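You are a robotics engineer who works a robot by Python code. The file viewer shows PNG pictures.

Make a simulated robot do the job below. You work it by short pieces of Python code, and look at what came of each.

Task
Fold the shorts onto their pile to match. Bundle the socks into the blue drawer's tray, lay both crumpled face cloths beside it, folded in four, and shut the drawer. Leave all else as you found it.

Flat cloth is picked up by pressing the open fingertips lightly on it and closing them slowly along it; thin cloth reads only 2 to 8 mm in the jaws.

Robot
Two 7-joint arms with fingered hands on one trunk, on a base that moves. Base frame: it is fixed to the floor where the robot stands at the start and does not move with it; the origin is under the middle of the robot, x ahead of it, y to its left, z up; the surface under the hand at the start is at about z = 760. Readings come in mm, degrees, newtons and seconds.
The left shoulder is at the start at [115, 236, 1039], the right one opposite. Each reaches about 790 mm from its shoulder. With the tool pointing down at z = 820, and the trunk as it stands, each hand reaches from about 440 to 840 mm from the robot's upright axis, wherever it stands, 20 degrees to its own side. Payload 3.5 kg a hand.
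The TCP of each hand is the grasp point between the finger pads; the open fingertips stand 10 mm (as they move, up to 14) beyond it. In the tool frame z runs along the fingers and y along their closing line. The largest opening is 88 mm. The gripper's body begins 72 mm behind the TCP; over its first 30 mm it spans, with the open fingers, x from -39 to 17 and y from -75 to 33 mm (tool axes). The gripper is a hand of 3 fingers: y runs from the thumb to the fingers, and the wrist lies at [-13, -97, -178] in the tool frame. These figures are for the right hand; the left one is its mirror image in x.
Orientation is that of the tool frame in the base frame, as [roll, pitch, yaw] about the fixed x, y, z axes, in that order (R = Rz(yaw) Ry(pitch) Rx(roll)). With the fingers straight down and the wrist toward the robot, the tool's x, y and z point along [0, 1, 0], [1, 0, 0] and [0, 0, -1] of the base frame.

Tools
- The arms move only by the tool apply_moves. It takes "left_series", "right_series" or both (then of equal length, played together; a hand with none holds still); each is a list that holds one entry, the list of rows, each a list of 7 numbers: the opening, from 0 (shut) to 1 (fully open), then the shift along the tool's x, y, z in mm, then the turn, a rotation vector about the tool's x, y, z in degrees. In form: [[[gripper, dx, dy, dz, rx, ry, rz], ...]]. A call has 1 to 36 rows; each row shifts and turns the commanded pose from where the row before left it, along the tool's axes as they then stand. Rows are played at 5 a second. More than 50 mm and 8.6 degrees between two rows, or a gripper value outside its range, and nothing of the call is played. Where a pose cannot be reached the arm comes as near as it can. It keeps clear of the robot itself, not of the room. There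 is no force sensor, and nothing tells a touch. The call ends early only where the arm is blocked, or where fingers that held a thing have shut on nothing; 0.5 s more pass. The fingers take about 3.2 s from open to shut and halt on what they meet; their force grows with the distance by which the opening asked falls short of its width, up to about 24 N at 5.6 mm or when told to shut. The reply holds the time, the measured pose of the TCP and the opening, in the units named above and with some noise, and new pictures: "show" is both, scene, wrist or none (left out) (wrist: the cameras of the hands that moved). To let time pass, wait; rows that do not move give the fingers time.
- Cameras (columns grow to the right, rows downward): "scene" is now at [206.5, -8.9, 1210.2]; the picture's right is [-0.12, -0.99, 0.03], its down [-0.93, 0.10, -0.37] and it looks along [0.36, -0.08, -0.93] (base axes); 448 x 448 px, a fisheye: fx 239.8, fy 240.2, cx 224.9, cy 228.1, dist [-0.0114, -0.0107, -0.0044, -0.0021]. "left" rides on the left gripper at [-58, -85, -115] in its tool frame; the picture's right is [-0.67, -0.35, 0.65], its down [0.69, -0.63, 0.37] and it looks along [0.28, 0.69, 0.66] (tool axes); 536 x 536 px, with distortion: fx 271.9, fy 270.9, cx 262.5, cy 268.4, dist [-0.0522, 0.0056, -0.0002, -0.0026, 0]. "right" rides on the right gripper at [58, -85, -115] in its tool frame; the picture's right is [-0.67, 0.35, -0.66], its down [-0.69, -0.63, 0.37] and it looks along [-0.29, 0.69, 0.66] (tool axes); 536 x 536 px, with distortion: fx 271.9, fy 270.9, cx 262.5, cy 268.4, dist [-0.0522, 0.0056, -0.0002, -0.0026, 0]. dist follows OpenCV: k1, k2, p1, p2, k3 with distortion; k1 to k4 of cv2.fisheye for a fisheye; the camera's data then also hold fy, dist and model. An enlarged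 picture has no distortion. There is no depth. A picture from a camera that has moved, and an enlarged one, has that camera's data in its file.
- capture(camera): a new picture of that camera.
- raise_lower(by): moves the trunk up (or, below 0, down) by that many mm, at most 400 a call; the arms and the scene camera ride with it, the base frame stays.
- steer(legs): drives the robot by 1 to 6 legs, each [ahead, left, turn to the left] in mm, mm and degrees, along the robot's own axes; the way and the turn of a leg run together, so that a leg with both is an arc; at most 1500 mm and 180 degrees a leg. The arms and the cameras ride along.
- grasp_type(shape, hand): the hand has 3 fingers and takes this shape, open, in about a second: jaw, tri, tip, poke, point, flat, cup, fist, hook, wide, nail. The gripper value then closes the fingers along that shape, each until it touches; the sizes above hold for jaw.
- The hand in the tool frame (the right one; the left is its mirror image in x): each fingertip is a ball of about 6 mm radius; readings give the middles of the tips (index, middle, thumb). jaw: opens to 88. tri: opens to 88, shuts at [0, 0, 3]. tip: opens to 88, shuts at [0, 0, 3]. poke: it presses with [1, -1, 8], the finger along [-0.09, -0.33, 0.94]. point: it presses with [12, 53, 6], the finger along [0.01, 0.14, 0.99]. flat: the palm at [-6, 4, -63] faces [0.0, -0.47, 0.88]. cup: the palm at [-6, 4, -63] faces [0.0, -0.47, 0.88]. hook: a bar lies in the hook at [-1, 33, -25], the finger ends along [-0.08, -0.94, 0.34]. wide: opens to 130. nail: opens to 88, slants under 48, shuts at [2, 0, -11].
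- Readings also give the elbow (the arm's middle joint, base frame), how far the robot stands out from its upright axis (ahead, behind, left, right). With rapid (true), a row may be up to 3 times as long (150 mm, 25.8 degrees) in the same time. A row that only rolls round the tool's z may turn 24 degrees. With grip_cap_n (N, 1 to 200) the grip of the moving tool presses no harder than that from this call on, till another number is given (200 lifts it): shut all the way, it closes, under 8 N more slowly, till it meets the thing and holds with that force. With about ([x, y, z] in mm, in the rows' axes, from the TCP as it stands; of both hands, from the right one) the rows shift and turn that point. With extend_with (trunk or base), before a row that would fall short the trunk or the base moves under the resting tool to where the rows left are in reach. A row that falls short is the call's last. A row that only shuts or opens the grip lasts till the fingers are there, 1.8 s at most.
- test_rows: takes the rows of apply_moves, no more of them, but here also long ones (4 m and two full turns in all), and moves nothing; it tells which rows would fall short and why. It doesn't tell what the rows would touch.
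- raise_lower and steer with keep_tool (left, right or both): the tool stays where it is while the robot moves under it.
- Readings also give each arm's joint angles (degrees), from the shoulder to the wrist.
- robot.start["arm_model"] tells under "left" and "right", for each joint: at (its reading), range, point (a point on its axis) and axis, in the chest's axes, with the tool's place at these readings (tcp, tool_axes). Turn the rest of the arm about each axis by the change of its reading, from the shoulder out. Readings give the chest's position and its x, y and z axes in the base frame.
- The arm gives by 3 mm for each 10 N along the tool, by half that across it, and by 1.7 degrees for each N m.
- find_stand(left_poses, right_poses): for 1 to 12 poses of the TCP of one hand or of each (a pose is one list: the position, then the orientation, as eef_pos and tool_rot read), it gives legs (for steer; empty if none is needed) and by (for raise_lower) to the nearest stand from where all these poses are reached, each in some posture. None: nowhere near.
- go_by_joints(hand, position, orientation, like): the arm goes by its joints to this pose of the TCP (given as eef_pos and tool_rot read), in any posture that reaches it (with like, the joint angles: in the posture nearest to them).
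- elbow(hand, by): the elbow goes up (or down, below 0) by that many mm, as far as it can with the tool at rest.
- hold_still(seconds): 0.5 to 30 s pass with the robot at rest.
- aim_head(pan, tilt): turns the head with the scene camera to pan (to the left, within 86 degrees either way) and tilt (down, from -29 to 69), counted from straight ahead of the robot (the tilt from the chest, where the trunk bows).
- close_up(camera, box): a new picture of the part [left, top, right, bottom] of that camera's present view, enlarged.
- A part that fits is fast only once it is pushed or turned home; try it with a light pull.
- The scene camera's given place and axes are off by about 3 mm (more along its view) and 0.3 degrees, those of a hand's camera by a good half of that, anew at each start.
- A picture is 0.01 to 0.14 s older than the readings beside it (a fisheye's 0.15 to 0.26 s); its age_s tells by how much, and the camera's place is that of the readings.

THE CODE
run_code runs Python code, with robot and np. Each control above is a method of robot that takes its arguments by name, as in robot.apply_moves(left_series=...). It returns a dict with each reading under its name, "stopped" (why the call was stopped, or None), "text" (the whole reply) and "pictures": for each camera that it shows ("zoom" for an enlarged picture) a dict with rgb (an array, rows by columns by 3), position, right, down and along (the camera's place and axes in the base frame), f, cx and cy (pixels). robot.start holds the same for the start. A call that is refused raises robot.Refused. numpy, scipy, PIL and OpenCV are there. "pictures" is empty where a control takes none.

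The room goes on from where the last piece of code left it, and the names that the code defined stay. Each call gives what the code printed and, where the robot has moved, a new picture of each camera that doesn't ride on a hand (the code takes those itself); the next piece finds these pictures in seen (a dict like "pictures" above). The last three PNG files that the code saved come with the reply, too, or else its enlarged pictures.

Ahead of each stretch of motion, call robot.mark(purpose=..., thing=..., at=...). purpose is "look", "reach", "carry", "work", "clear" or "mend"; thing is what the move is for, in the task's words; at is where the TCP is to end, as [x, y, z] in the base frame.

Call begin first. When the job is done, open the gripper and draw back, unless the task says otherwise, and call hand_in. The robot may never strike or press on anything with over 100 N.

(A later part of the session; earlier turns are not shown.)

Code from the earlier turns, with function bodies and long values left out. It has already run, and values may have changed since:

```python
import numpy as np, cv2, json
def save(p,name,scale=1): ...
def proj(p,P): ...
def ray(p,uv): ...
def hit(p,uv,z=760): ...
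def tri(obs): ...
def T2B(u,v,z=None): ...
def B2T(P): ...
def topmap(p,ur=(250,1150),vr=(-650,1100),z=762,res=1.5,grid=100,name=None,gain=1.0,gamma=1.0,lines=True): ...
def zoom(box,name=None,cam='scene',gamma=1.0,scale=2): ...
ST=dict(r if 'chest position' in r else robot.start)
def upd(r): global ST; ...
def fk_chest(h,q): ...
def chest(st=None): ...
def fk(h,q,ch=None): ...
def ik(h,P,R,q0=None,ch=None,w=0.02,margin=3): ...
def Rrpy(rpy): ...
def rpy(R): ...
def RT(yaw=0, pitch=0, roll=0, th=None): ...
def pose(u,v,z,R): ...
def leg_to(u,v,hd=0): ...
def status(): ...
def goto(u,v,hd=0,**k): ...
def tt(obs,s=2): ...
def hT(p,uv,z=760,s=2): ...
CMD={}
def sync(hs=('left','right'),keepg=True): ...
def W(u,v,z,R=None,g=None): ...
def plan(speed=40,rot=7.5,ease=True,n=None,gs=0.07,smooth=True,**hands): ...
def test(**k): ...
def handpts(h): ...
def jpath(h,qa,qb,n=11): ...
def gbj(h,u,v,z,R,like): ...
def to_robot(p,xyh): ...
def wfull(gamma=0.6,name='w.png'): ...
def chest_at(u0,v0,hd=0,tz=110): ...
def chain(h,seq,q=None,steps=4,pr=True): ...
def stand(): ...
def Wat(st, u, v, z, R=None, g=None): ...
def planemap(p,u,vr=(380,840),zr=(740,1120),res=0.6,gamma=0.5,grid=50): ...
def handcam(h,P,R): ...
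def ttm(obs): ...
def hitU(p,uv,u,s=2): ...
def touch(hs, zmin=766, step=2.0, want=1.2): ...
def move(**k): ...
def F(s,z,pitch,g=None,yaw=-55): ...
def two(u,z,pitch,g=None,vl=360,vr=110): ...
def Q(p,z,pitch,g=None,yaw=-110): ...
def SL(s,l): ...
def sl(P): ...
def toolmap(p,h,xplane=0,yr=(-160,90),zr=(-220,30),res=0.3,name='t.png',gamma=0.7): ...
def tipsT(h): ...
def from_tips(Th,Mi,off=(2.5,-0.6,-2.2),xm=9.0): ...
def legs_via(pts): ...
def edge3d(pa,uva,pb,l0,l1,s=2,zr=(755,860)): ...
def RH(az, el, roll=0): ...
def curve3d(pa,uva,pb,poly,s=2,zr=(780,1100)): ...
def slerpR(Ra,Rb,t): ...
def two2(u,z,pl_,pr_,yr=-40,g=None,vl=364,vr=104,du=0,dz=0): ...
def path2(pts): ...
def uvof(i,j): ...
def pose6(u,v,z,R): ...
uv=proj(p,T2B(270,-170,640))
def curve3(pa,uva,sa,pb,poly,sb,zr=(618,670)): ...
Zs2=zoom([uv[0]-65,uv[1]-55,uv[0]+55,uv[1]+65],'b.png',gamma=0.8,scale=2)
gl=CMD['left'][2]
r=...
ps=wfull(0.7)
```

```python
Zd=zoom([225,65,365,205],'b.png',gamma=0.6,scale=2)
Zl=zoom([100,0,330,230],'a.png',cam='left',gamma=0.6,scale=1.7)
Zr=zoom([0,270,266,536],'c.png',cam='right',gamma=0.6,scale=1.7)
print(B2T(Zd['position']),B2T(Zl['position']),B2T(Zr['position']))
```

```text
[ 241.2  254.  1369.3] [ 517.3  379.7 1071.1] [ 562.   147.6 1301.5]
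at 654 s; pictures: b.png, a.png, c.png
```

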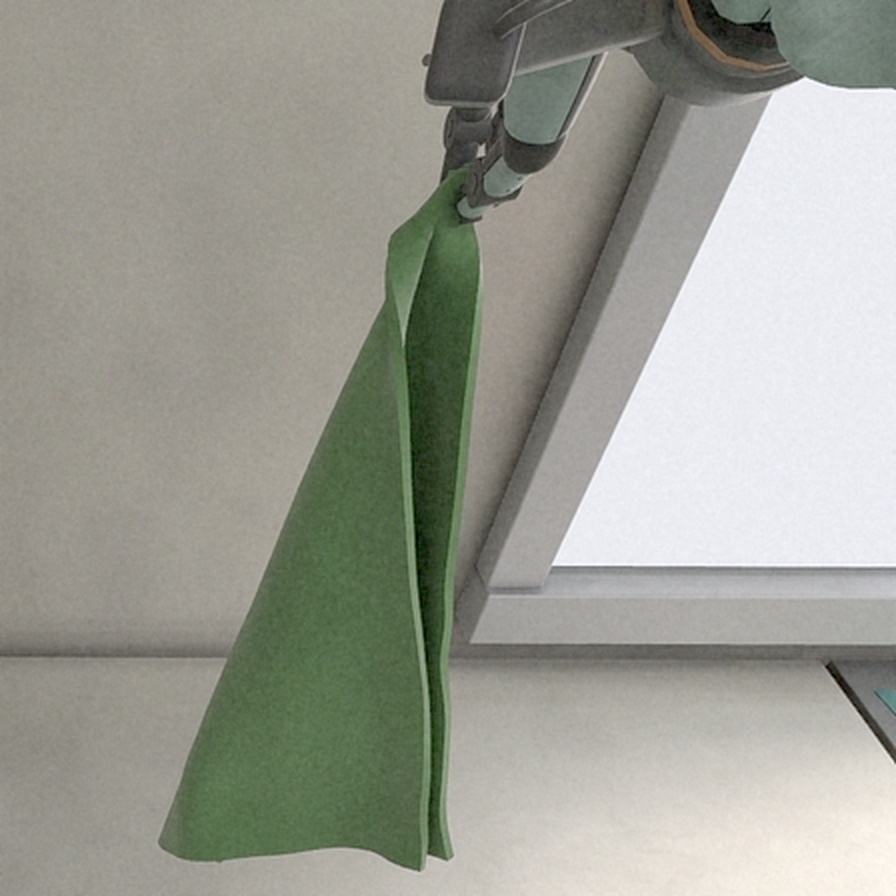

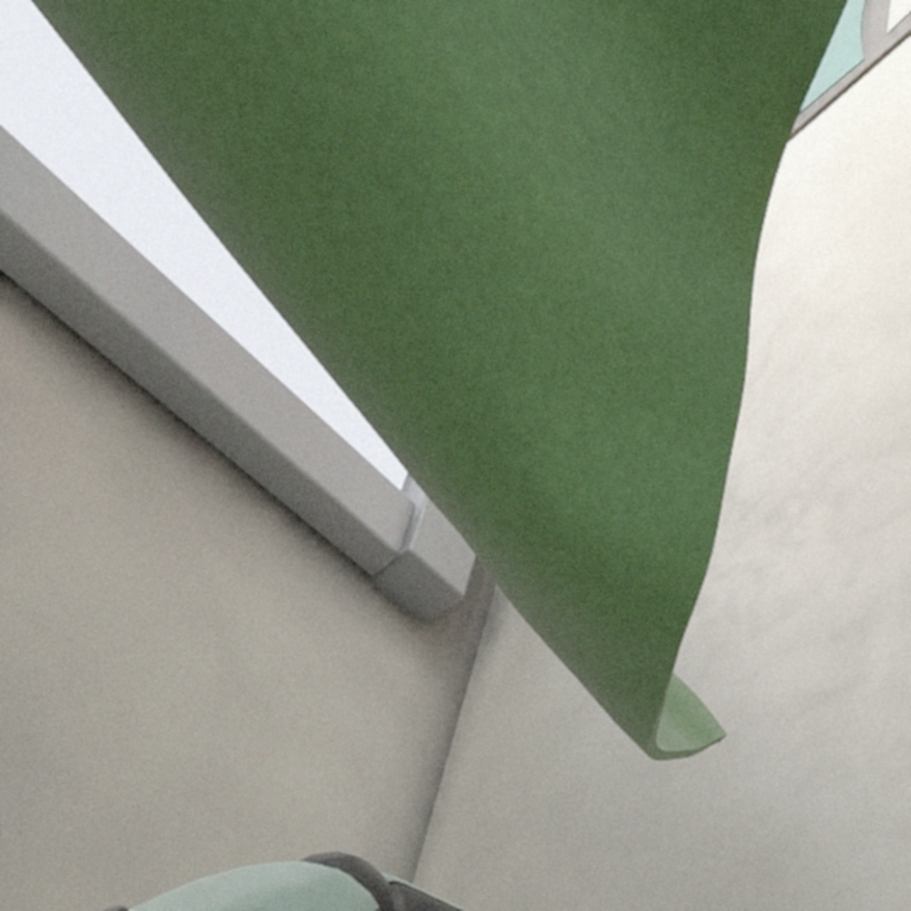

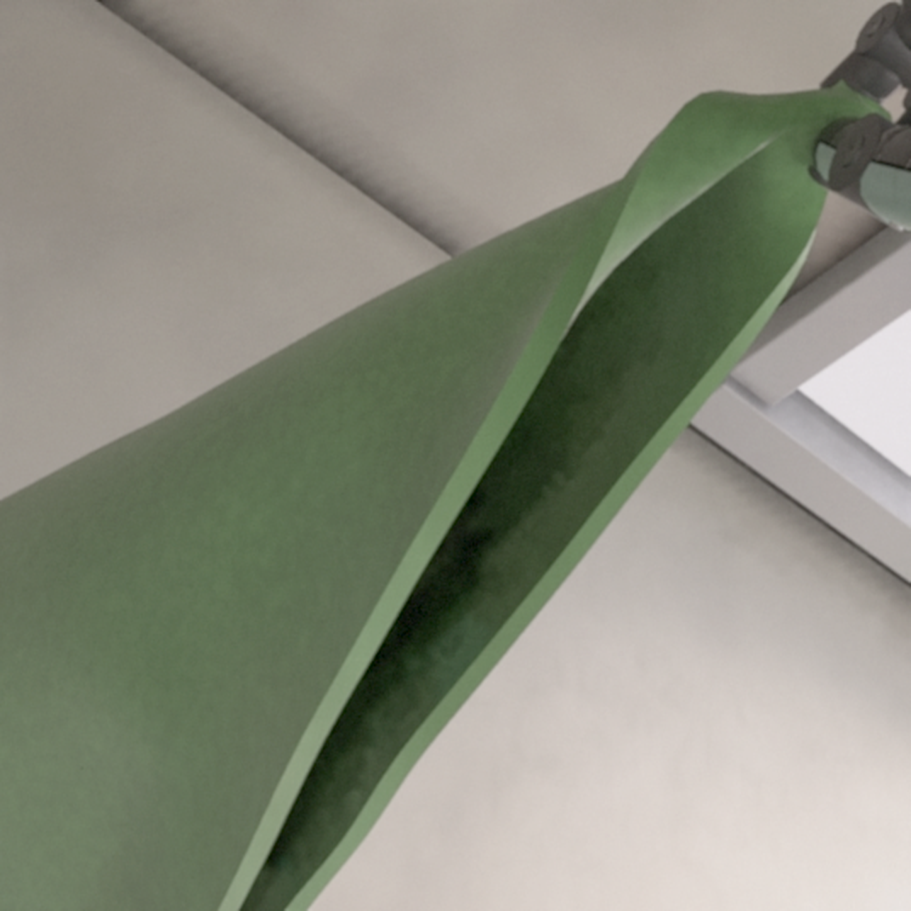

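```python
P0=B2T(ST['right_eef_pos'])
for nm,q in [('left flap',(423,869)),('right flap',(452,857))]:
    for z in (945,955,965,975):
        X=hT(Zd,q,z,2); print(nm,X,round(float(np.linalg.norm(X-P0))))
print('bottom tip',ttm([(Zl,(724,737),1.7),(Zd,(220,862),2)]))
eL=[(403,345),(405,450),(410,560),(422,660),(426,760),(423,869)]
eR=[(480,260),(472,390),(458,520),(446,640),(448,760),(452,857)]
for q in [(560,320),(440,520),(340,690),(235,900)]: print('edge L',curve3(Zr,q,1.7,Zd,eL,2,zr=(930,1230)))
for q in [(700,400),(560,575),(420,745),(300,900)]: print('edge R',curve3(Zr,q,1.7,Zd,eR,2,zr=(930,1230)))
bL=[(423,869),(385,855),(345,848),(300,852),(250,857),(185,860),(160,842)]
for q in [(840,5),(800,110),(765,220),(748,340),(715,550),(680,660)]: print('bottom L',curve3(Zl,q,1.7,Zd,bL,2,zr=(820,1000)))
```

```text
left flap [628.6  27.4 945. ] 306
left flap [619.5  32.7 955. ] 297
left flap [610.3  38.  965. ] 289
left flap [601.2  43.4 975. ] 282
right flap [637.8   8.7 945. ] 308
right flap [628.5  14.5 955. ] 299
right flap [619.1  20.3 965. ] 291
right flap [609.8  26.1 975. ] 282
bottom tip (array([744.6, 109.6, 825.6]), [0.3, 0.3])
edge L (np.float64(0.0), array([ 662.,  110., 1200.]))
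edge L (np.float64(0.0), array([ 653.,  100., 1163.]))
edge L (np.float64(0.0), array([ 641.,   93., 1137.]))
edge L (np.float64(0.0), array([ 630.,   80., 1100.]))
edge R (np.float64(0.0), array([ 669.,   80., 1197.]))
edge R (np.float64(0.0), array([ 678.,   59., 1129.]))
edge R (np.float64(2.9), array([ 676.,   45., 1062.]))
edge R (np.float64(8.1), array([ 637.,   65., 1088.]))
bottom L (np.float64(0.1), array([608.,  52., 973.]))
bottom L (np.float64(0.0), array([610., 104., 979.]))
bottom L (np.float64(0.2), array([597., 180., 995.]))
bottom L (np.float64(0.2), array([613., 177., 979.]))
bottom L (np.float64(0.1), array([652., 171., 940.]))
bottom L (np.float64(7.2), array([687., 168., 912.]))
at 654 s; pictures: none, as the robot has not moved
```

```python
PR=[W(712,165,1222,RT(-20,26),0.0),W(728,235,1200,RT(-40,24),0.0)]
for az,el,ro in [(0,18,20),(-10,18,20),(10,18,25)]:
    Rg=RH(az,el,ro); zt=B2T(Rg[:,2]); Pg=np.array([636,245,923.])
    PL=[W(570,350,965,slerpR(CMD['left'][1],Rg,0.5),0.45),W(*(Pg-95*zt+[0,25,0]),Rg,0.35)]
    print(az,el,ro); t=test(left=PL+[W(*Pg,Rg,0.3)],right=PR+[W(728,235,1200,RT(-40,24),0.0)],speed=22)
    chain('left',[(616,350,952,RT(-50,0),(108,255,0,125)),(*(Pg-95*zt+[0,25,0]).round(),Rg,(108,255,0,125)),(*Pg,Rg,(108,255,0,125))],steps=8)
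```

```text
0 18 20
25 rows: left hand would fall short: row 21, 22, 23, 24, 25 (row 21: the arm would meet the robot's body; short by 11.0 mm and 0.0 degrees; another posture of the arm reaches the last pose; with extend_with the robot looks for a place from which the rows are in reach)
left fingertips at the last pose, as now bent (base frame): [[487.0, 496.0, 936.0], [481.0, 500.0, 924.0], [500.0, 447.0, 914.0]]
right fingertips at the last pose, as now bent (base frame): [[589.0, 501.0, 1201.0], [578.0, 488.0, 1201.0], [576.0, 501.0, 1199.0]]
l (616, 350, 952) (108, 255, 0, 125) e 0 [ 66.  54. -56. 105.  88. -68.  33.] elb [ 404.  671. 1115.] wr [ 563.  432. 1130.]
l (np.float64(546.0), np.float64(270.0), np.float64(952.0)) (108, 255, 0, 125) e 0 [  12.  -13.  -49.   98.  -57. -106.  165.] elb [193. 402. 886.] wr [363. 183. 964.]
l (np.float64(636.0), np.float64(245.0), np.float64(923.0)) (108, 255, 0, 125) e 6 [ 25. -20. -34.  76. -61. -94. 169.] elb [249. 367. 913.] wr [451. 164. 940.]
-10 18 20
24 rows: every row is in reach
left fingertips at the last pose, as now bent (base frame): [[492.0, 496.0, 937.0], [487.0, 501.0, 924.0], [496.0, 446.0, 914.0]]
right fingertips at the last pose, as now bent (base frame): [[589.0, 501.0, 1201.0], [578.0, 489.0, 1201.0], [576.0, 501.0, 1199.0]]
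l (616, 350, 952) (108, 255, 0, 125) e 0 [ 66.  54. -56. 105.  88. -68.  33.] elb [ 404.  671. 1115.] wr [ 563.  432. 1130.]
l (np.float64(547.0), np.float64(286.0), np.float64(952.0)) (108, 255, 0, 125) e 0 [  7.  -6. -48. 109. -57. -91. 155.] elb [174. 440. 874.] wr [352. 232. 964.]
l (np.float64(636.0), np.float64(245.0), np.float64(923.0)) (108, 255, 0, 125) e 0 [ 23. -13. -39.  83. -57. -87. 164.] elb [247. 401. 899.] wr [441. 191. 935.]
10 18 25
25 rows: left hand would fall short: row 19, 20, 21, 22, 23, 24 (row 19: the arm would meet the robot's body; short by 4.0 mm and 4.0 degrees; another posture of the arm reaches the last pose; with extend_with the robot looks for a place from which the rows are in reach)
left fingertips at the last pose, as now bent (base frame): [[484.0, 494.0, 938.0], [478.0, 498.0, 927.0], [503.0, 450.0, 912.0]]
right fingertips at the last pose, as now bent (base frame): [[589.0, 501.0, 1201.0], [579.0, 489.0, 1201.0], [577.0, 501.0, 1199.0]]
l (616, 350, 952) (108, 255, 0, 125) e 0 [ 66.  54. -56. 105.  88. -68.  33.] elb [ 404.  671. 1115.] wr [ 563.  432. 1130.]
l (np.float64(547.0), np.float64(254.0), np.float64(952.0)) (108, 255, 0, 125) e 6 [  15.  -20.  -47.   87.  -60. -114.  169.] elb [204. 369. 901.] wr [376. 146. 960.]
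l (np.float64(636.0), np.float64(245.0), np.float64(923.0)) (108, 255, 0, 125) e 22 [  29.  -20.  -35.   72.  -57. -104.  169.] elb [264. 365. 920.] wr [458. 154. 942.]
at 656 s; pictures: scene
```

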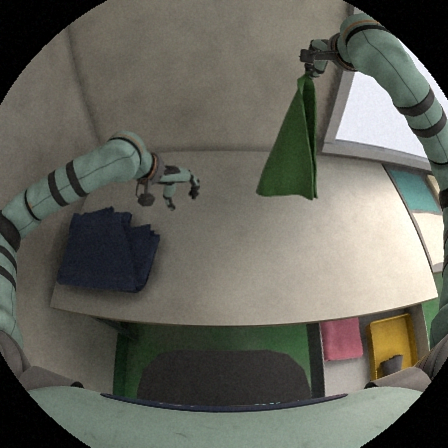

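```python
Rg=RH(-15,18,25)
PR=[W(712,165,1222,RT(-25,26),0.0),W(728,230,1200,RT(-50,24),0.0)]
PL=[W(565,360,970,slerpR(CMD['left'][1],Rg,0.5),0.45),W(535,305,958,Rg,0.35)]
t=test(left=PL,right=PR,speed=20,rot=6.5)
robot.mark(purpose='mend',thing='green face cloth',at=list(T2B(636,255,923)))
if 'every row' in t['text']: r=move(left=PL,right=PR,speed=20,rot=6.5,extra=2)
import time as _t; _t.sleep(2.0)
ps=wfull(0.6)
Zd=zoom([150,75,290,215],'b.png',gamma=0.6,scale=2)
```

```text
21 rows: every row is in reach
left fingertips at the last pose, as now bent (base frame): [[378.0, 511.0, 973.0], [373.0, 517.0, 961.0], [376.0, 463.0, 946.0]]
right fingertips at the last pose, as now bent (base frame): [[591.0, 494.0, 1201.0], [578.0, 484.0, 1201.0], [579.0, 496.0, 1199.0]]
left at [533.4 305.5 959.2] err [-1.6  0.5  1.2] 0.3 gap 31.0 tips [[-5.3, 22.1, 3.0], [9.1, 20.7, 3.0], [-0.3, -21.8, 2.4]] elbow [151.1 475.6 867. ] t 660.9
right at [ 725.9  230.6 1200.8] err [-2.1  0.6  0.8] 0.2 gap 4.0 tips [[5.9, 9.2, 3.3], [-8.4, 2.6, 0.7], [-0.5, -3.1, 0.2]] elbow [ 447.7  110.1 1291. ] t 660.9
at 662 s; pictures: scene, w.png, b.png
```

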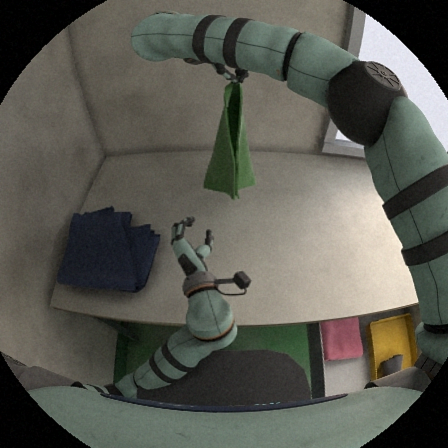

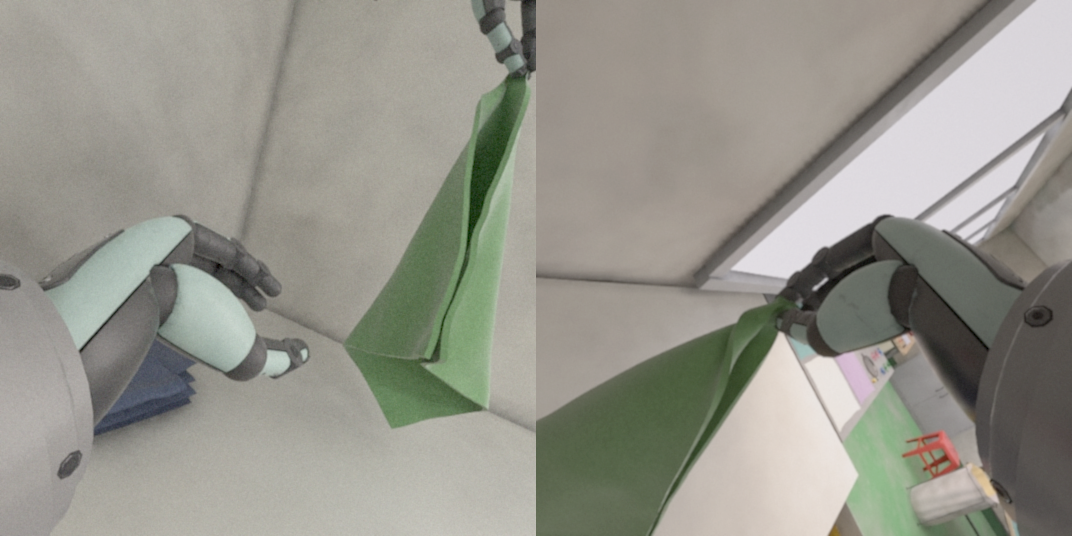

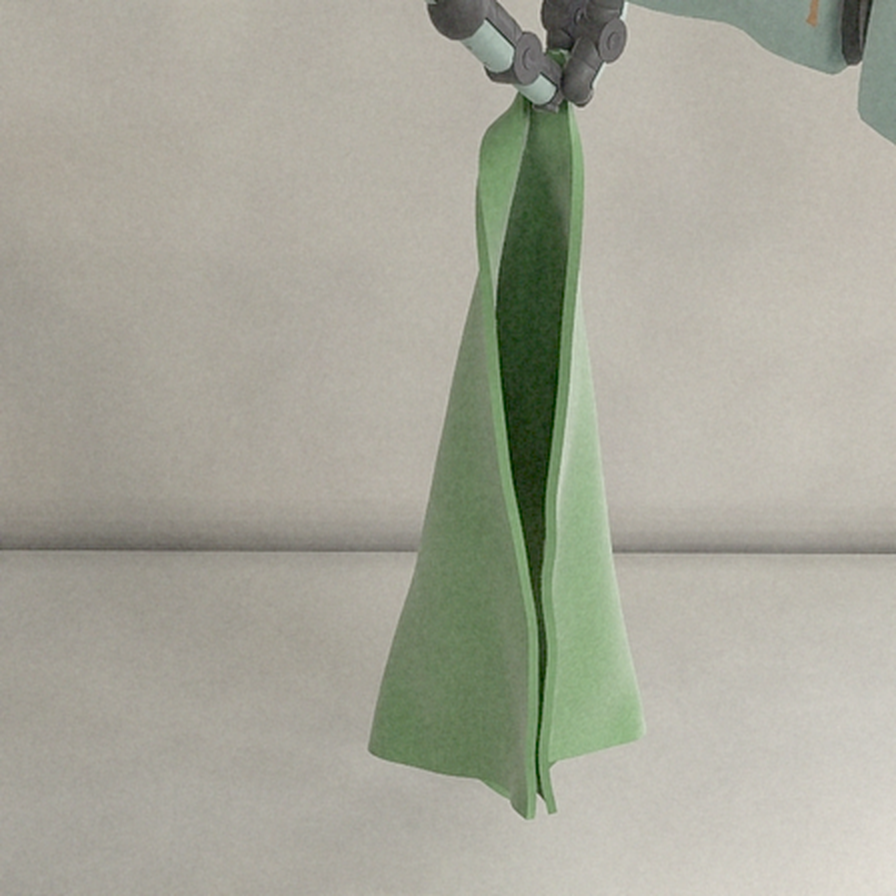

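```python
_t.sleep(1.5)
Zl=zoom([300,150,536,440],'a.png',cam='left',gamma=0.6,scale=1.7)
Zd=zoom([190,120,280,210],'b.png',gamma=0.6,scale=2)
print(Zl['rgb'].shape,B2T(Zl['position']))
```

```text
(536, 536, 3) [ 406.9  235.2 1012. ]
at 662 s; pictures: a.png, b.png
```

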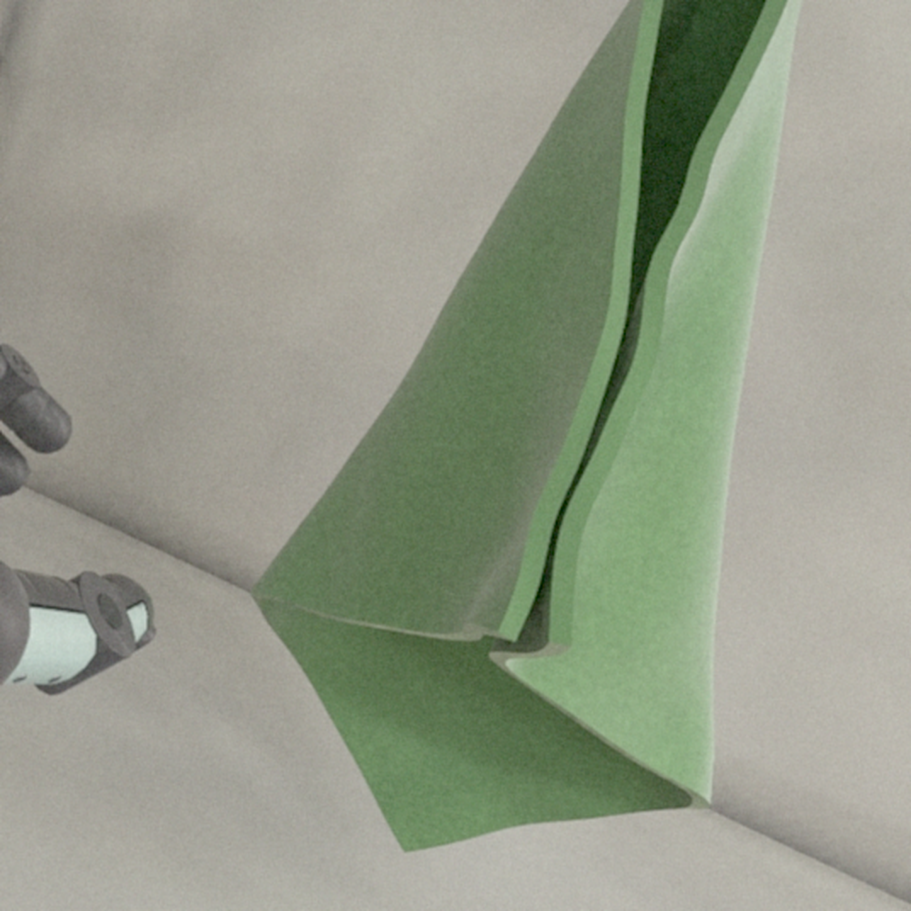

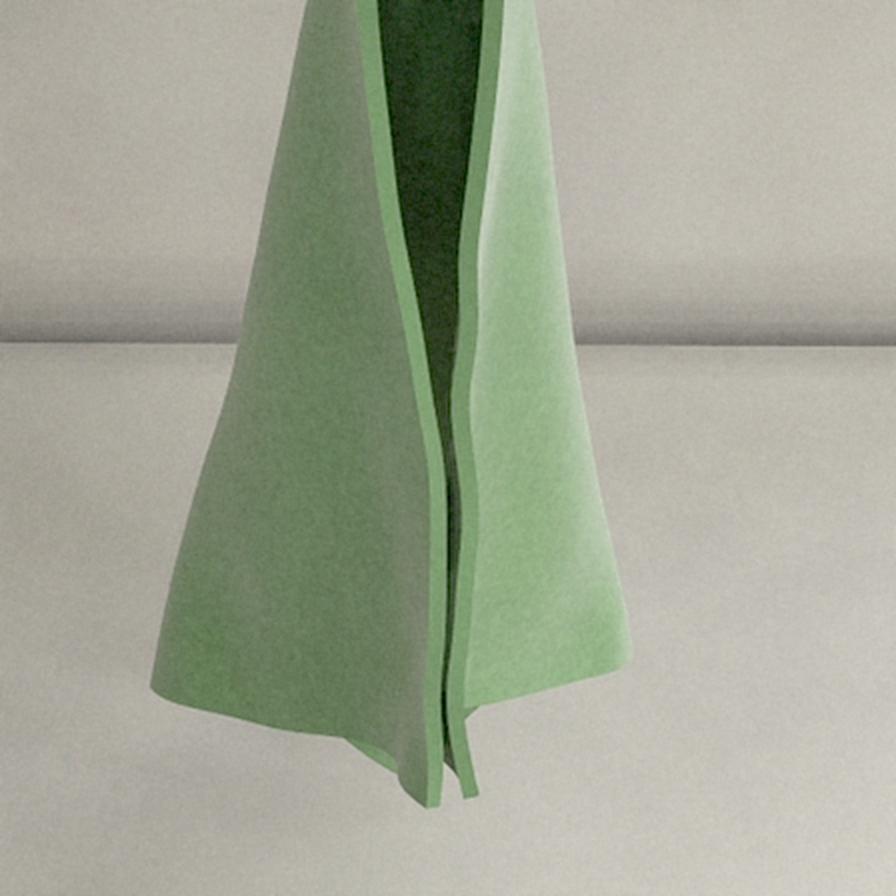

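```python
print('L corner',ttm([(Zl,(508,638),1.7),(Zd,(433,806),2)]))
print('R corner',ttm([(Zl,(558,648),1.7),(Zd,(471,797),2)]))
print('L bulge',ttm([(Zl,(255,593),1.7),(Zd,(152,688),2)]),'R bulge',ttm([(Zl,(708,800),1.7),(Zd,(630,660),2)]))
print('L kink',ttm([(Zl,(480,637),1.7),(Zd,(345,738),2)]),'R kink',ttm([(Zl,(495,657),1.7),(Zd,(462,712),2)]))
eL=[(366,0),(378,120),(397,250),(420,360),(437,480),(438,600),(435,700),(433,806)]
eR=[(494,0),(487,100),(472,220),(467,320),(460,400),(470,500),(463,600),(455,700),(460,750),(471,797)]
for q in [(652,5),(636,110),(626,220),(612,330),(580,430),(545,520),(525,590)]: print('edge L',curve3(Zl,q,1.7,Zd,eL,2,zr=(900,1150)))
for q in [(775,5),(715,130),(680,220),(652,310),(620,410),(580,500),(562,580)]: print('edge R',curve3(Zl,q,1.7,Zd,eR,2,zr=(900,1150)))
```

```text
L corner (array([619.4, 231.5, 949. ]), [1.1, 1.1])
R corner (array([620.6, 221.9, 951.1]), [0.7, 0.7])
L bulge (array([717.8, 313.2, 895.3]), [2.7, 2.7]) R bulge (array([731.4, 166. , 892.9]), [0.3, 0.3])
L kink (array([657.2, 245.6, 935. ]), [10.2, 10.2]) R kink (array([676.2, 226.3, 925.7]), [4.1, 4.1])
edge L (np.float64(0.1), array([ 670.,  248., 1107.]))
edge L (np.float64(0.2), array([ 666.,  243., 1079.]))
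edge L (np.float64(0.0), array([ 562.,  236., 1036.]))
edge L (np.float64(5.6), array([ 657.,  232., 1023.]))
edge L (np.float64(4.9), array([691., 230., 995.]))
edge L (np.float64(0.1), array([675., 231., 969.]))
edge L (np.float64(0.0), array([769., 227., 925.]))
edge R (np.float64(2.2), array([ 703.,  222., 1120.]))
edge R (np.float64(0.0), array([ 690.,  226., 1082.]))
edge R (np.float64(0.0), array([ 702.,  225., 1060.]))
edge R (np.float64(0.1), array([ 750.,  222., 1037.]))
edge R (np.float64(0.5), array([ 817.,  218., 1000.]))
edge R (np.float64(0.1), array([652., 226., 980.]))
edge R (np.float64(0.0), array([761., 218., 936.]))
at 662 s; pictures: none, as the robot has not moved
```

```python
def onplane(p,q,s):
    a=hT(p,q,900,s); b=hT(p,q,1000,s); c=B2T(p['position']); 
    x=np.array(hit(p,((q[0]+.5)/s-.5,(q[1]+.5)/s-.5),c[2]-50)); d=B2T(x)-c
    f=lambda X: X[0]-619.4-0.38*(X[2]-949)
    k=-f(c)/(f(c+d)-f(c)); return (c+k*d).round(1)
for q in [(652,5),(636,110),(626,220),(612,330),(580,430),(545,520)]: print('L',onplane(Zl,q,1.7))
for q in [(775,5),(715,130),(680,220),(652,310),(620,410),(580,500)]: print('R',onplane(Zl,q,1.7))
for q in eL[:6]: print('sL',onplane(Zd,q,2))
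for q in eR[:6]: print('sR',onplane(Zd,q,2))
def Wth(P,R,g,off=(-1.6,0.5,1.2)):
    # left TCP waypoint that puts the thumb tip at P (table frame)
    return W(*(np.array(P,float)-B2T(R@np.array([0,-(6.7+43.3*g),2.5]))-np.array(off)),R,g)
e1=np.array([0.355,0,0.935]); e2=np.array([0.935,0,-0.355]); C0=np.array([619.4,231.5,949])
for az,ro in [(-12,18),(-15,22)]:
    Rg=RH(az,22,ro)
    P=[Wth(C0+160*e1-45*e2+[0,4,0],Rg,0.42),Wth(C0+160*e1+24*e2,Rg,0.42),Wth(C0+20*e1+20*e2+[0,-4,0],Rg,0.35)]
    t=test(left=P,speed=15)
```

```text
L [ 680.9  248.5 1110.8]
L [ 669.3  243.4 1080.2]
L [ 658.   237.1 1050.6]
L [ 647.4  232.  1022.8]
L [638.  231.1 998. ]
L [629.7 231.5 976.1]
R [ 681.2  223.4 1111.7]
R [ 667.9  226.3 1076.7]
R [ 658.8  226.7 1052.6]
R [ 650.   225.9 1029.5]
R [ 640.6  225.2 1004.9]
R [632.2 226.5 982.8]
sL [ 687.4  251.3 1127.9]
sL [ 679.   248.5 1105.7]
sL [ 669.2  244.  1080.1]
sL [ 660.5  238.3 1057.2]
sL [ 650.4  233.6 1030.6]
sL [ 639.6  232.6 1002.2]
sR [ 687.4  224.  1128. ]
sR [ 680.4  224.8 1109.5]
sR [ 671.5  227.2 1086.2]
sR [ 663.7  227.6 1065.7]
sR [ 657.2  228.7 1048.5]
sR [ 648.7  225.5 1026. ]
30 rows: every row is in reach
left fingertips at the last pose, as now bent (base frame): [[506.0, 500.0, 977.0], [501.0, 502.0, 964.0], [506.0, 459.0, 960.0]]
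30 rows: every row is in reach
left fingertips at the last pose, as now bent (base frame): [[510.0, 499.0, 979.0], [504.0, 502.0, 967.0], [506.0, 459.0, 960.0]]
at 662 s; pictures: scene
```

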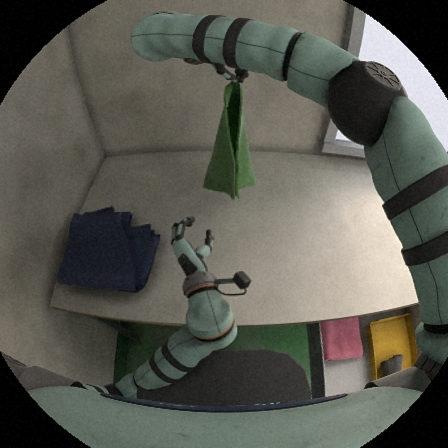

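```python
Rg=RH(-12,22,18)
E=np.array([681.5,236.3,1112.6])
P=[Wth(E-75*e2+[0,14,-40],Rg,0.42),Wth(E-28*e2+[0,2,0],Rg,0.42)]
t=test(left=P+[Wth(E+24*e2,Rg,0.42)],speed=20)
if 'every row' in t['text']: r=move(left=P,speed=20,rot=6,extra=1)
print(tipsT('left'))
Zl=zoom([220,200,480,460],'a.png',cam='left',gamma=0.6,scale=1.7)
Zd=zoom([195,70,275,150],'b.png',gamma=0.6,scale=2)
for z in (0,): 
    for s_ in (0,12,24):
        X=E+s_*e2; print(s_,(proj(Zl,T2B(*X))+.5)*1.7)
```

```text
16 rows: every row is in reach
left fingertips at the last pose, as now bent (base frame): [[557.0, 534.0, 1122.0], [551.0, 536.0, 1109.0], [557.0, 493.0, 1105.0]]
left at [ 660.2  261.  1129.6] err [-2.1  0.2  0.2] 0.1 gap 36.3 tips [[-4.2, 24.1, 2.8], [9.4, 23.9, 3.0], [0.8, -24.7, 2.1]] elbow [385.6 419.3 975. ] t 665.5
[[ 671.5  280.8 1139.1]
 [ 667.8  285.6 1127. ]
 [ 654.2  238.6 1121.1]]
0 [335.3 544.1]
12 [359.5 544. ]
24 [381.1 543.8]
at 665 s; pictures: scene, a.png, b.png
```

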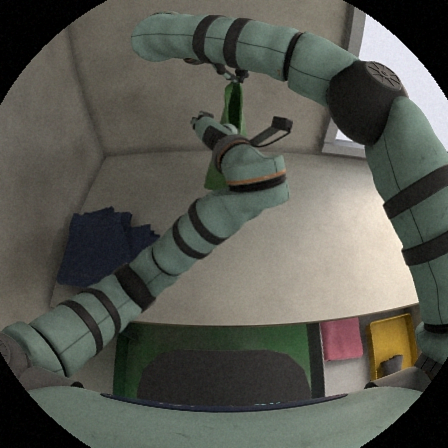

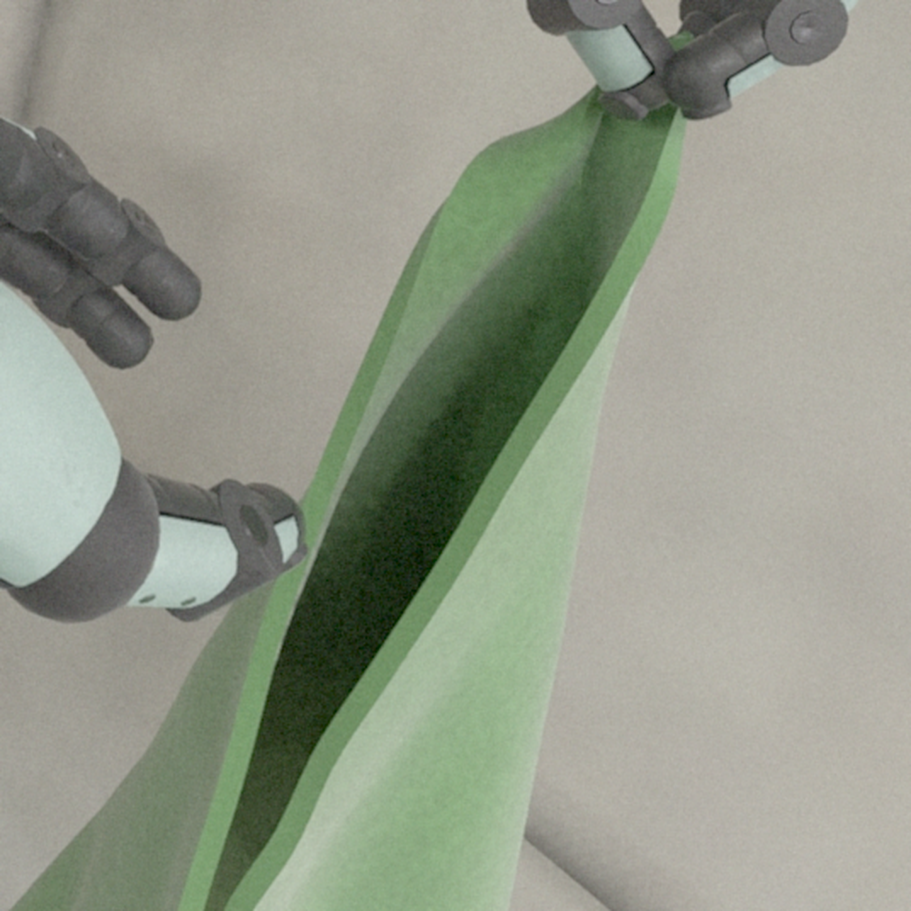

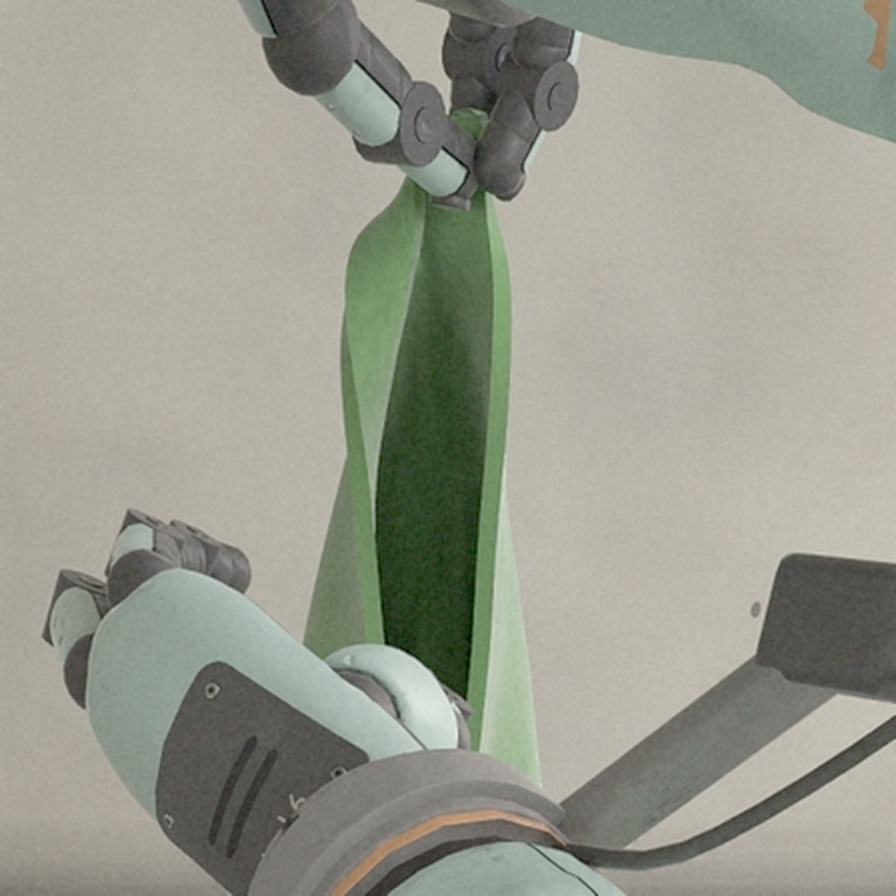

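```python
def onv(p,q,s,zs,vs):
    c=B2T(p['position']); d=B2T(np.array(hit(p,((q[0]+.5)/s-.5,(q[1]+.5)/s-.5),c[2]-50)))-c; d/=np.linalg.norm(d)
    ks=np.arange(60,400,0.25); X=c+ks[:,None]*d; e=np.abs(X[:,1]-np.interp(X[:,2],zs,vs)); return X[e.argmin()].round(1)
zL=[949,976,998,1023,1051,1080,1110,1128,1150]; vL=[231.5,231.5,231.5,232.5,237.3,243.6,248.8,251.3,253]
zR=[951,983,1005,1030,1052,1077,1111,1128,1150]; vR=[222,226.5,225.2,225.8,227,226.5,224,223.7,222.5]
for q in [(345,425),(315,510),(275,610),(240,740),(200,890)]: print('L',onv(Zl,q,1.7,zL,vL))
for q in [(540,400),(470,530),(400,630),(320,770),(250,890)]: print('R',onv(Zl,q,1.7,zR,vR))
print(B2T(Zl['position']))
```

```text
L [ 701.8  250.7 1123.2]
L [ 696.4  248.1 1106.4]
L [ 687.5  245.  1088.1]
L [ 681.4  239.9 1063.2]
L [ 675.   234.3 1033.6]
R [ 715.8  222.9 1141.7]
R [ 711.1  223.9 1113.5]
R [ 698.6  225.2 1094.2]
R [ 691.3  226.8 1061.9]
R [ 677.9  226.4 1040.5]
[ 546.8  185.  1201.6]
at 665 s; pictures: none, as the robot has not moved
```

```python
of=(-2.1,0.2,0.2)
P=[Wth((692,236.5,1113),Rg,0.42,of),Wth((724,236,1100),Rg,0.42,of),Wth((716,234,1068),Rg,0.42,of),Wth((697,231,1020),RH(-12,24,18),0.42,of)]
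t=test(left=P,speed=12)
if 'every row' in t['text']: r=move(left=P,speed=12,rot=6,extra=1)
print(tipsT('left'))
Zl=zoom([170,200,490,520],'a.png',cam='left',gamma=0.6,scale=1.7)
Zd=zoom([165,75,305,215],'b.png',gamma=0.6,scale=2)
```

```text
16 rows: every row is in reach
left fingertips at the last pose, as now bent (base frame): [[553.0, 529.0, 1038.0], [547.0, 532.0, 1026.0], [552.0, 483.0, 1020.0]]
left at [ 703.4  253.7 1028.1] err [-1.5 -0.1  0.3] 0.2 gap 36.3 tips [[-4.2, 24.1, 2.8], [9.4, 23.9, 3.0], [0.8, -24.7, 2.1]] elbow [380.1 442.3 963. ] t 669.0
[[ 714.9  273.3 1037.4]
 [ 710.8  278.3 1025.4]
 [ 697.1  231.2 1019.6]]
at 670 s; pictures: scene, a.png, b.png
```

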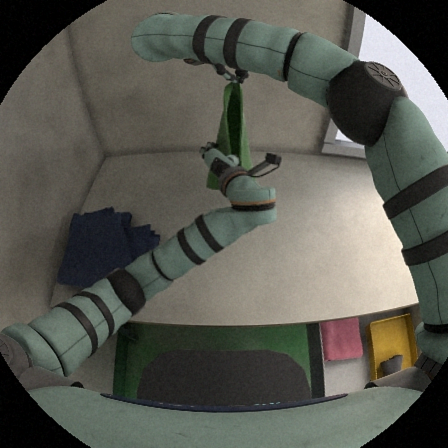

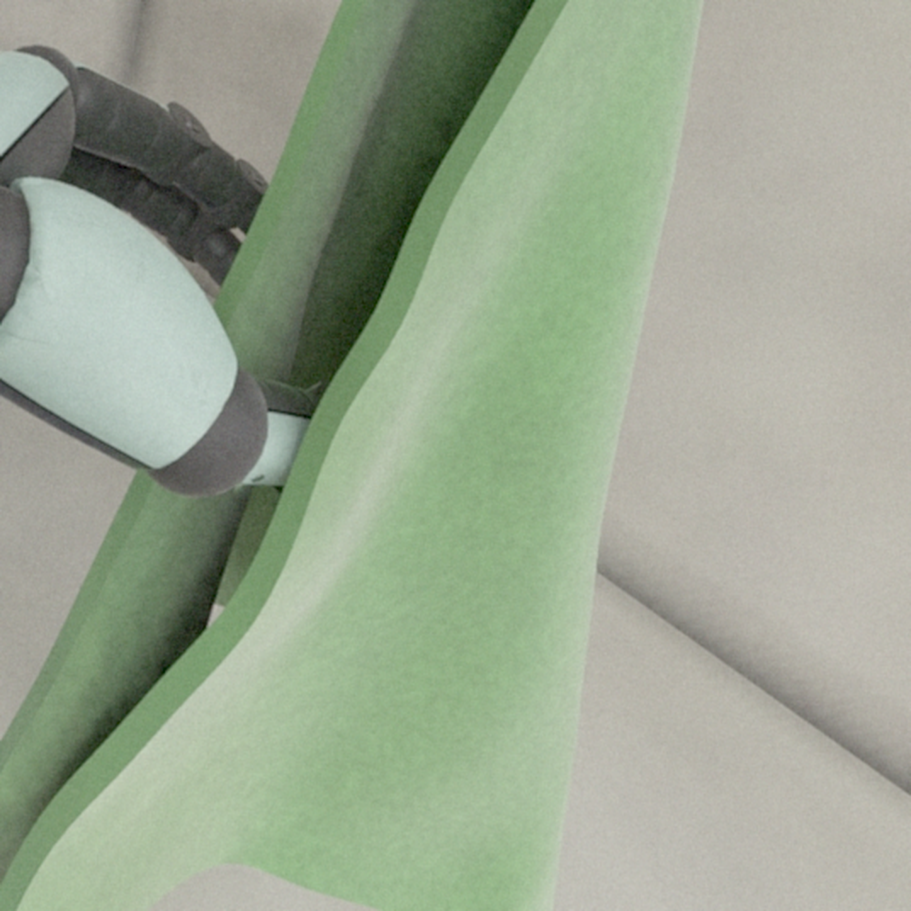

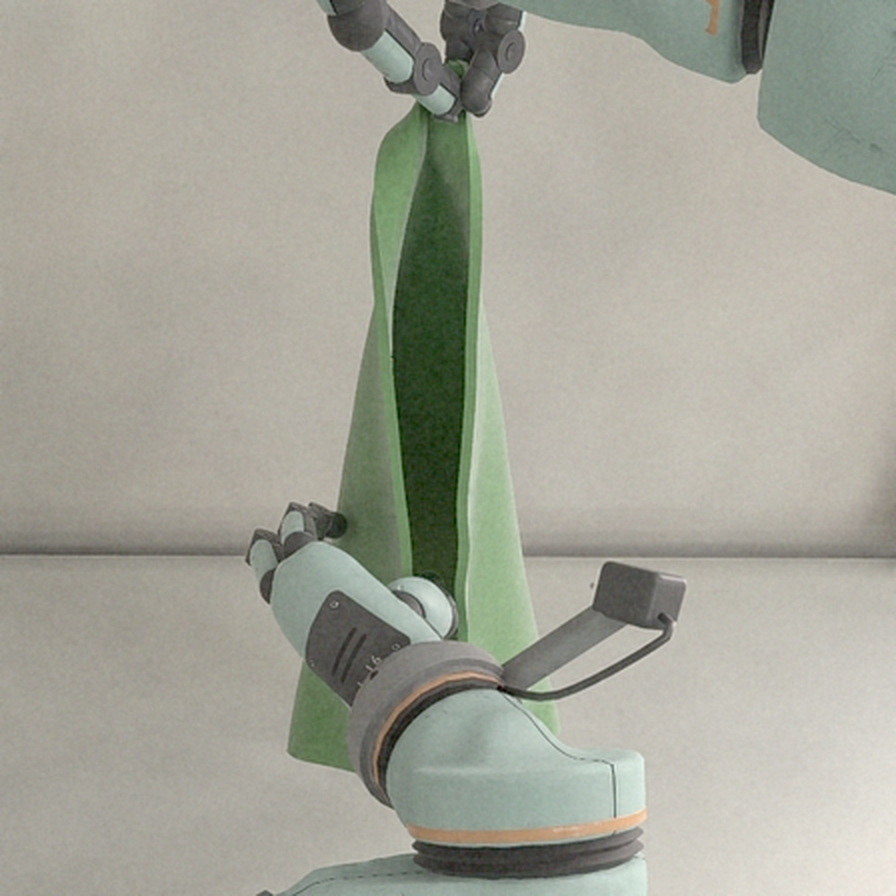

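```python
for v_ in (238,244): print([onv(Zl,q,1.7,[900,1200],[v_,v_]) for q in [(290,130),(220,310),(135,480),(60,630),(0,745)]])
Rg2=RH(-12,26,18)
P=[Wth((675,234,992),RH(-12,25,18),0.40,of),Wth((652,238,968),Rg2,0.36,of)]
t=test(left=P,speed=10)
if 'every row' in t['text']: r=move(left=P,speed=10,rot=6,extra=1)
print(tipsT('left'))
Zl=zoom([150,200,470,520],'a.png',cam='left',gamma=0.6,scale=1.7)
Zd=zoom([165,75,305,215],'b.png',gamma=0.6,scale=2)
```

```text
[array([ 668.7,  238.1, 1079.7]), array([ 662.8,  238. , 1052.1]), array([ 652.8,  238. , 1025.5]), array([ 643.9,  238.1, 1001.3]), array([636.4, 238. , 983. ])]
[array([ 676.1,  244. , 1077.4]), array([ 669.8,  244. , 1047.1]), array([ 658.9,  244. , 1017.8]), array([649. , 244. , 991.2]), array([640.7, 244. , 971.1])]
9 rows: every row is in reach
left fingertips at the last pose, as now bent (base frame): [[510.0, 515.0, 985.0], [503.0, 519.0, 973.0], [508.0, 470.0, 967.0]]
left at [657.8 258.5 975.2] err [-1.5  0.1  0.1] 0.2 gap 32.3 tips [[-5.3, 22.3, 3.0], [8.9, 22.0, 2.8], [0.3, -23.2, 2.5]] elbow [342. 455. 929.] t 675.0
[[669.6 276.  984.6]
 [664.5 281.3 972.4]
 [652.2 237.2 967.5]]
at 676 s; pictures: scene, a.png, b.png
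```

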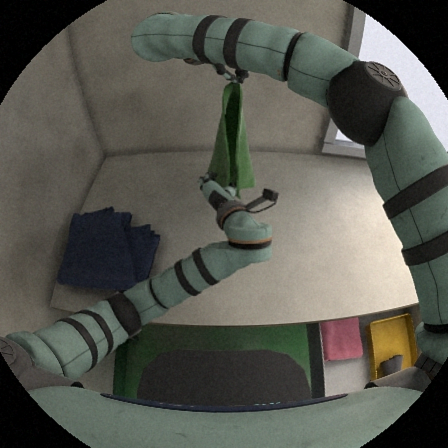

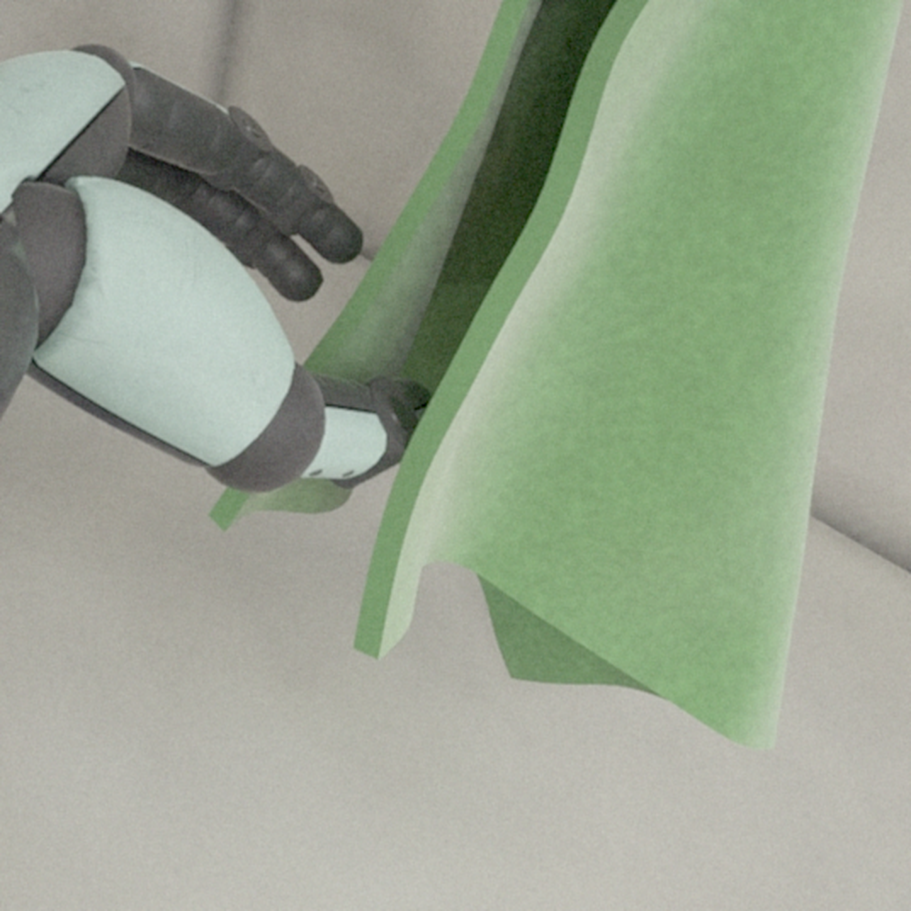

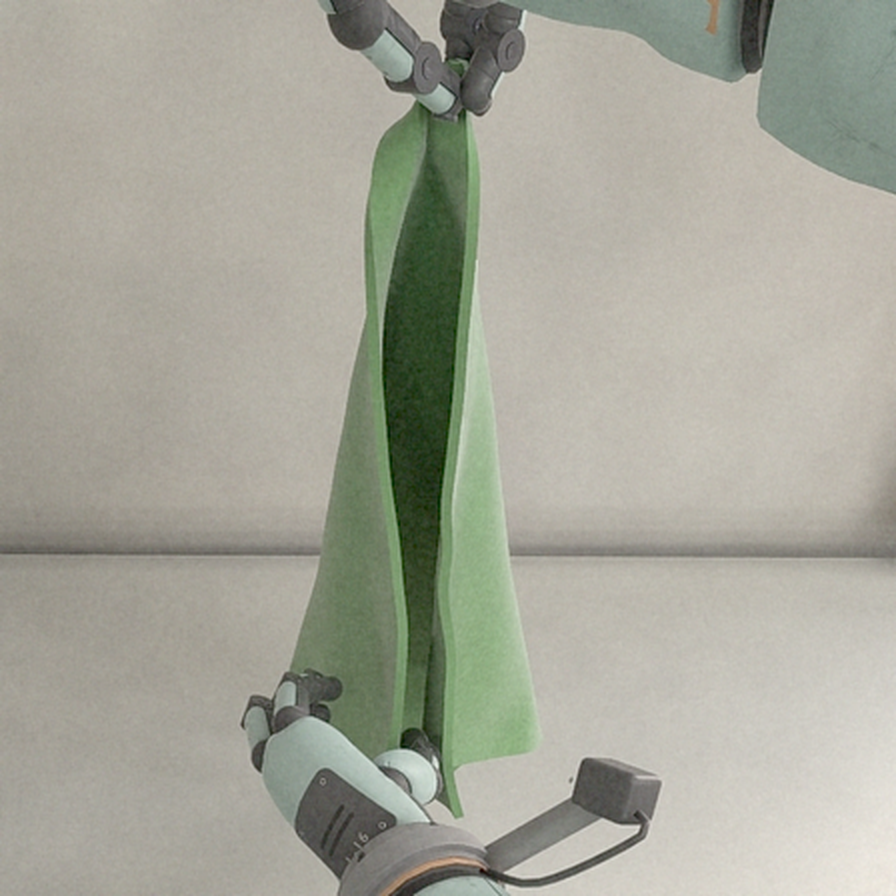

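```python
print('R corner',ttm([(Zl,(365,652),1.7),(Zd,(458,816),2)]))
P0=B2T(ST['right_eef_pos'])
for v_ in (244,248,252,256,260):
    X=onv(Zl,(218,522),1.7,[900,1200],[v_,v_]); print(X,round(float(np.linalg.norm(X-P0))),[onv(Zl,q,1.7,[900,1200],[v_,v_]) for q in [(315,365),(400,235),(290,512),(345,500)]])
print('before',np.linalg.norm(C0-P0))
```

```text
R corner (array([628.6, 218.9, 944.3]), [1.6, 1.6])
[615.6 243.9 960.7] 265 [array([631.9, 244. , 985.5]), array([ 647.3,  244.1, 1006.9]), array([634.4, 244. , 951.8]), array([652.1, 244. , 944.8])]
[619.9 248.  954.6] 269 [array([637. , 247.9, 981.2]), array([ 653.5,  248. , 1003.9]), array([639.9, 248. , 945.2]), array([658.7, 248. , 937.8])]
[624.1 251.9 948.7] 273 [array([642.3, 252. , 976.8]), array([ 659.8,  252. , 1000.8]), array([645.2, 252. , 938.8]), array([665.3, 252. , 930.7])]
[628.4 256.  942.6] 277 [array([647.6, 256. , 972.4]), array([666. , 256. , 997.8]), array([650.7, 256. , 932.2]), array([672. , 256. , 923.6])]
[632.6 260.  936.7] 282 [array([653. , 260. , 967.9]), array([672.3, 260. , 994.8]), array([656.2, 260. , 925.6]), array([678.5, 260. , 916.7])]
before 273.5224701609372
at 676 s; pictures: none, as the robot has not moved
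```

```python
of=(-1.5,0.1,0.1)
P=[Wth((646,240,954),Rg2,0.30,of),W(647,248,956.5,Rg2,0.0)]
r=move(left=P,speed=7,gs=0.06,extra=2,ease=False,cap=14)
print(tipsT('left'))
Zl=zoom([200,240,400,440],'a.png',cam='left',gamma=0.6,scale=1.7)
Zd=zoom([165,75,305,215],'b.png',gamma=0.6,scale=2)
```

```text
left at [645.8 248.1 956.8] err [-1.2  0.1  0.3] 0.2 gap 0.0 tips [[-5.7, 3.9, 3.8], [9.1, 1.4, 4.2], [-0.6, -9.0, 4.6]] elbow [333.8 450.9 923. ] t 678.0
[[652.4 248.7 961.1]
 [646.8 252.1 947.6]
 [647.1 238.9 952.8]]
at 679 s; pictures: scene, a.png, b.png
```

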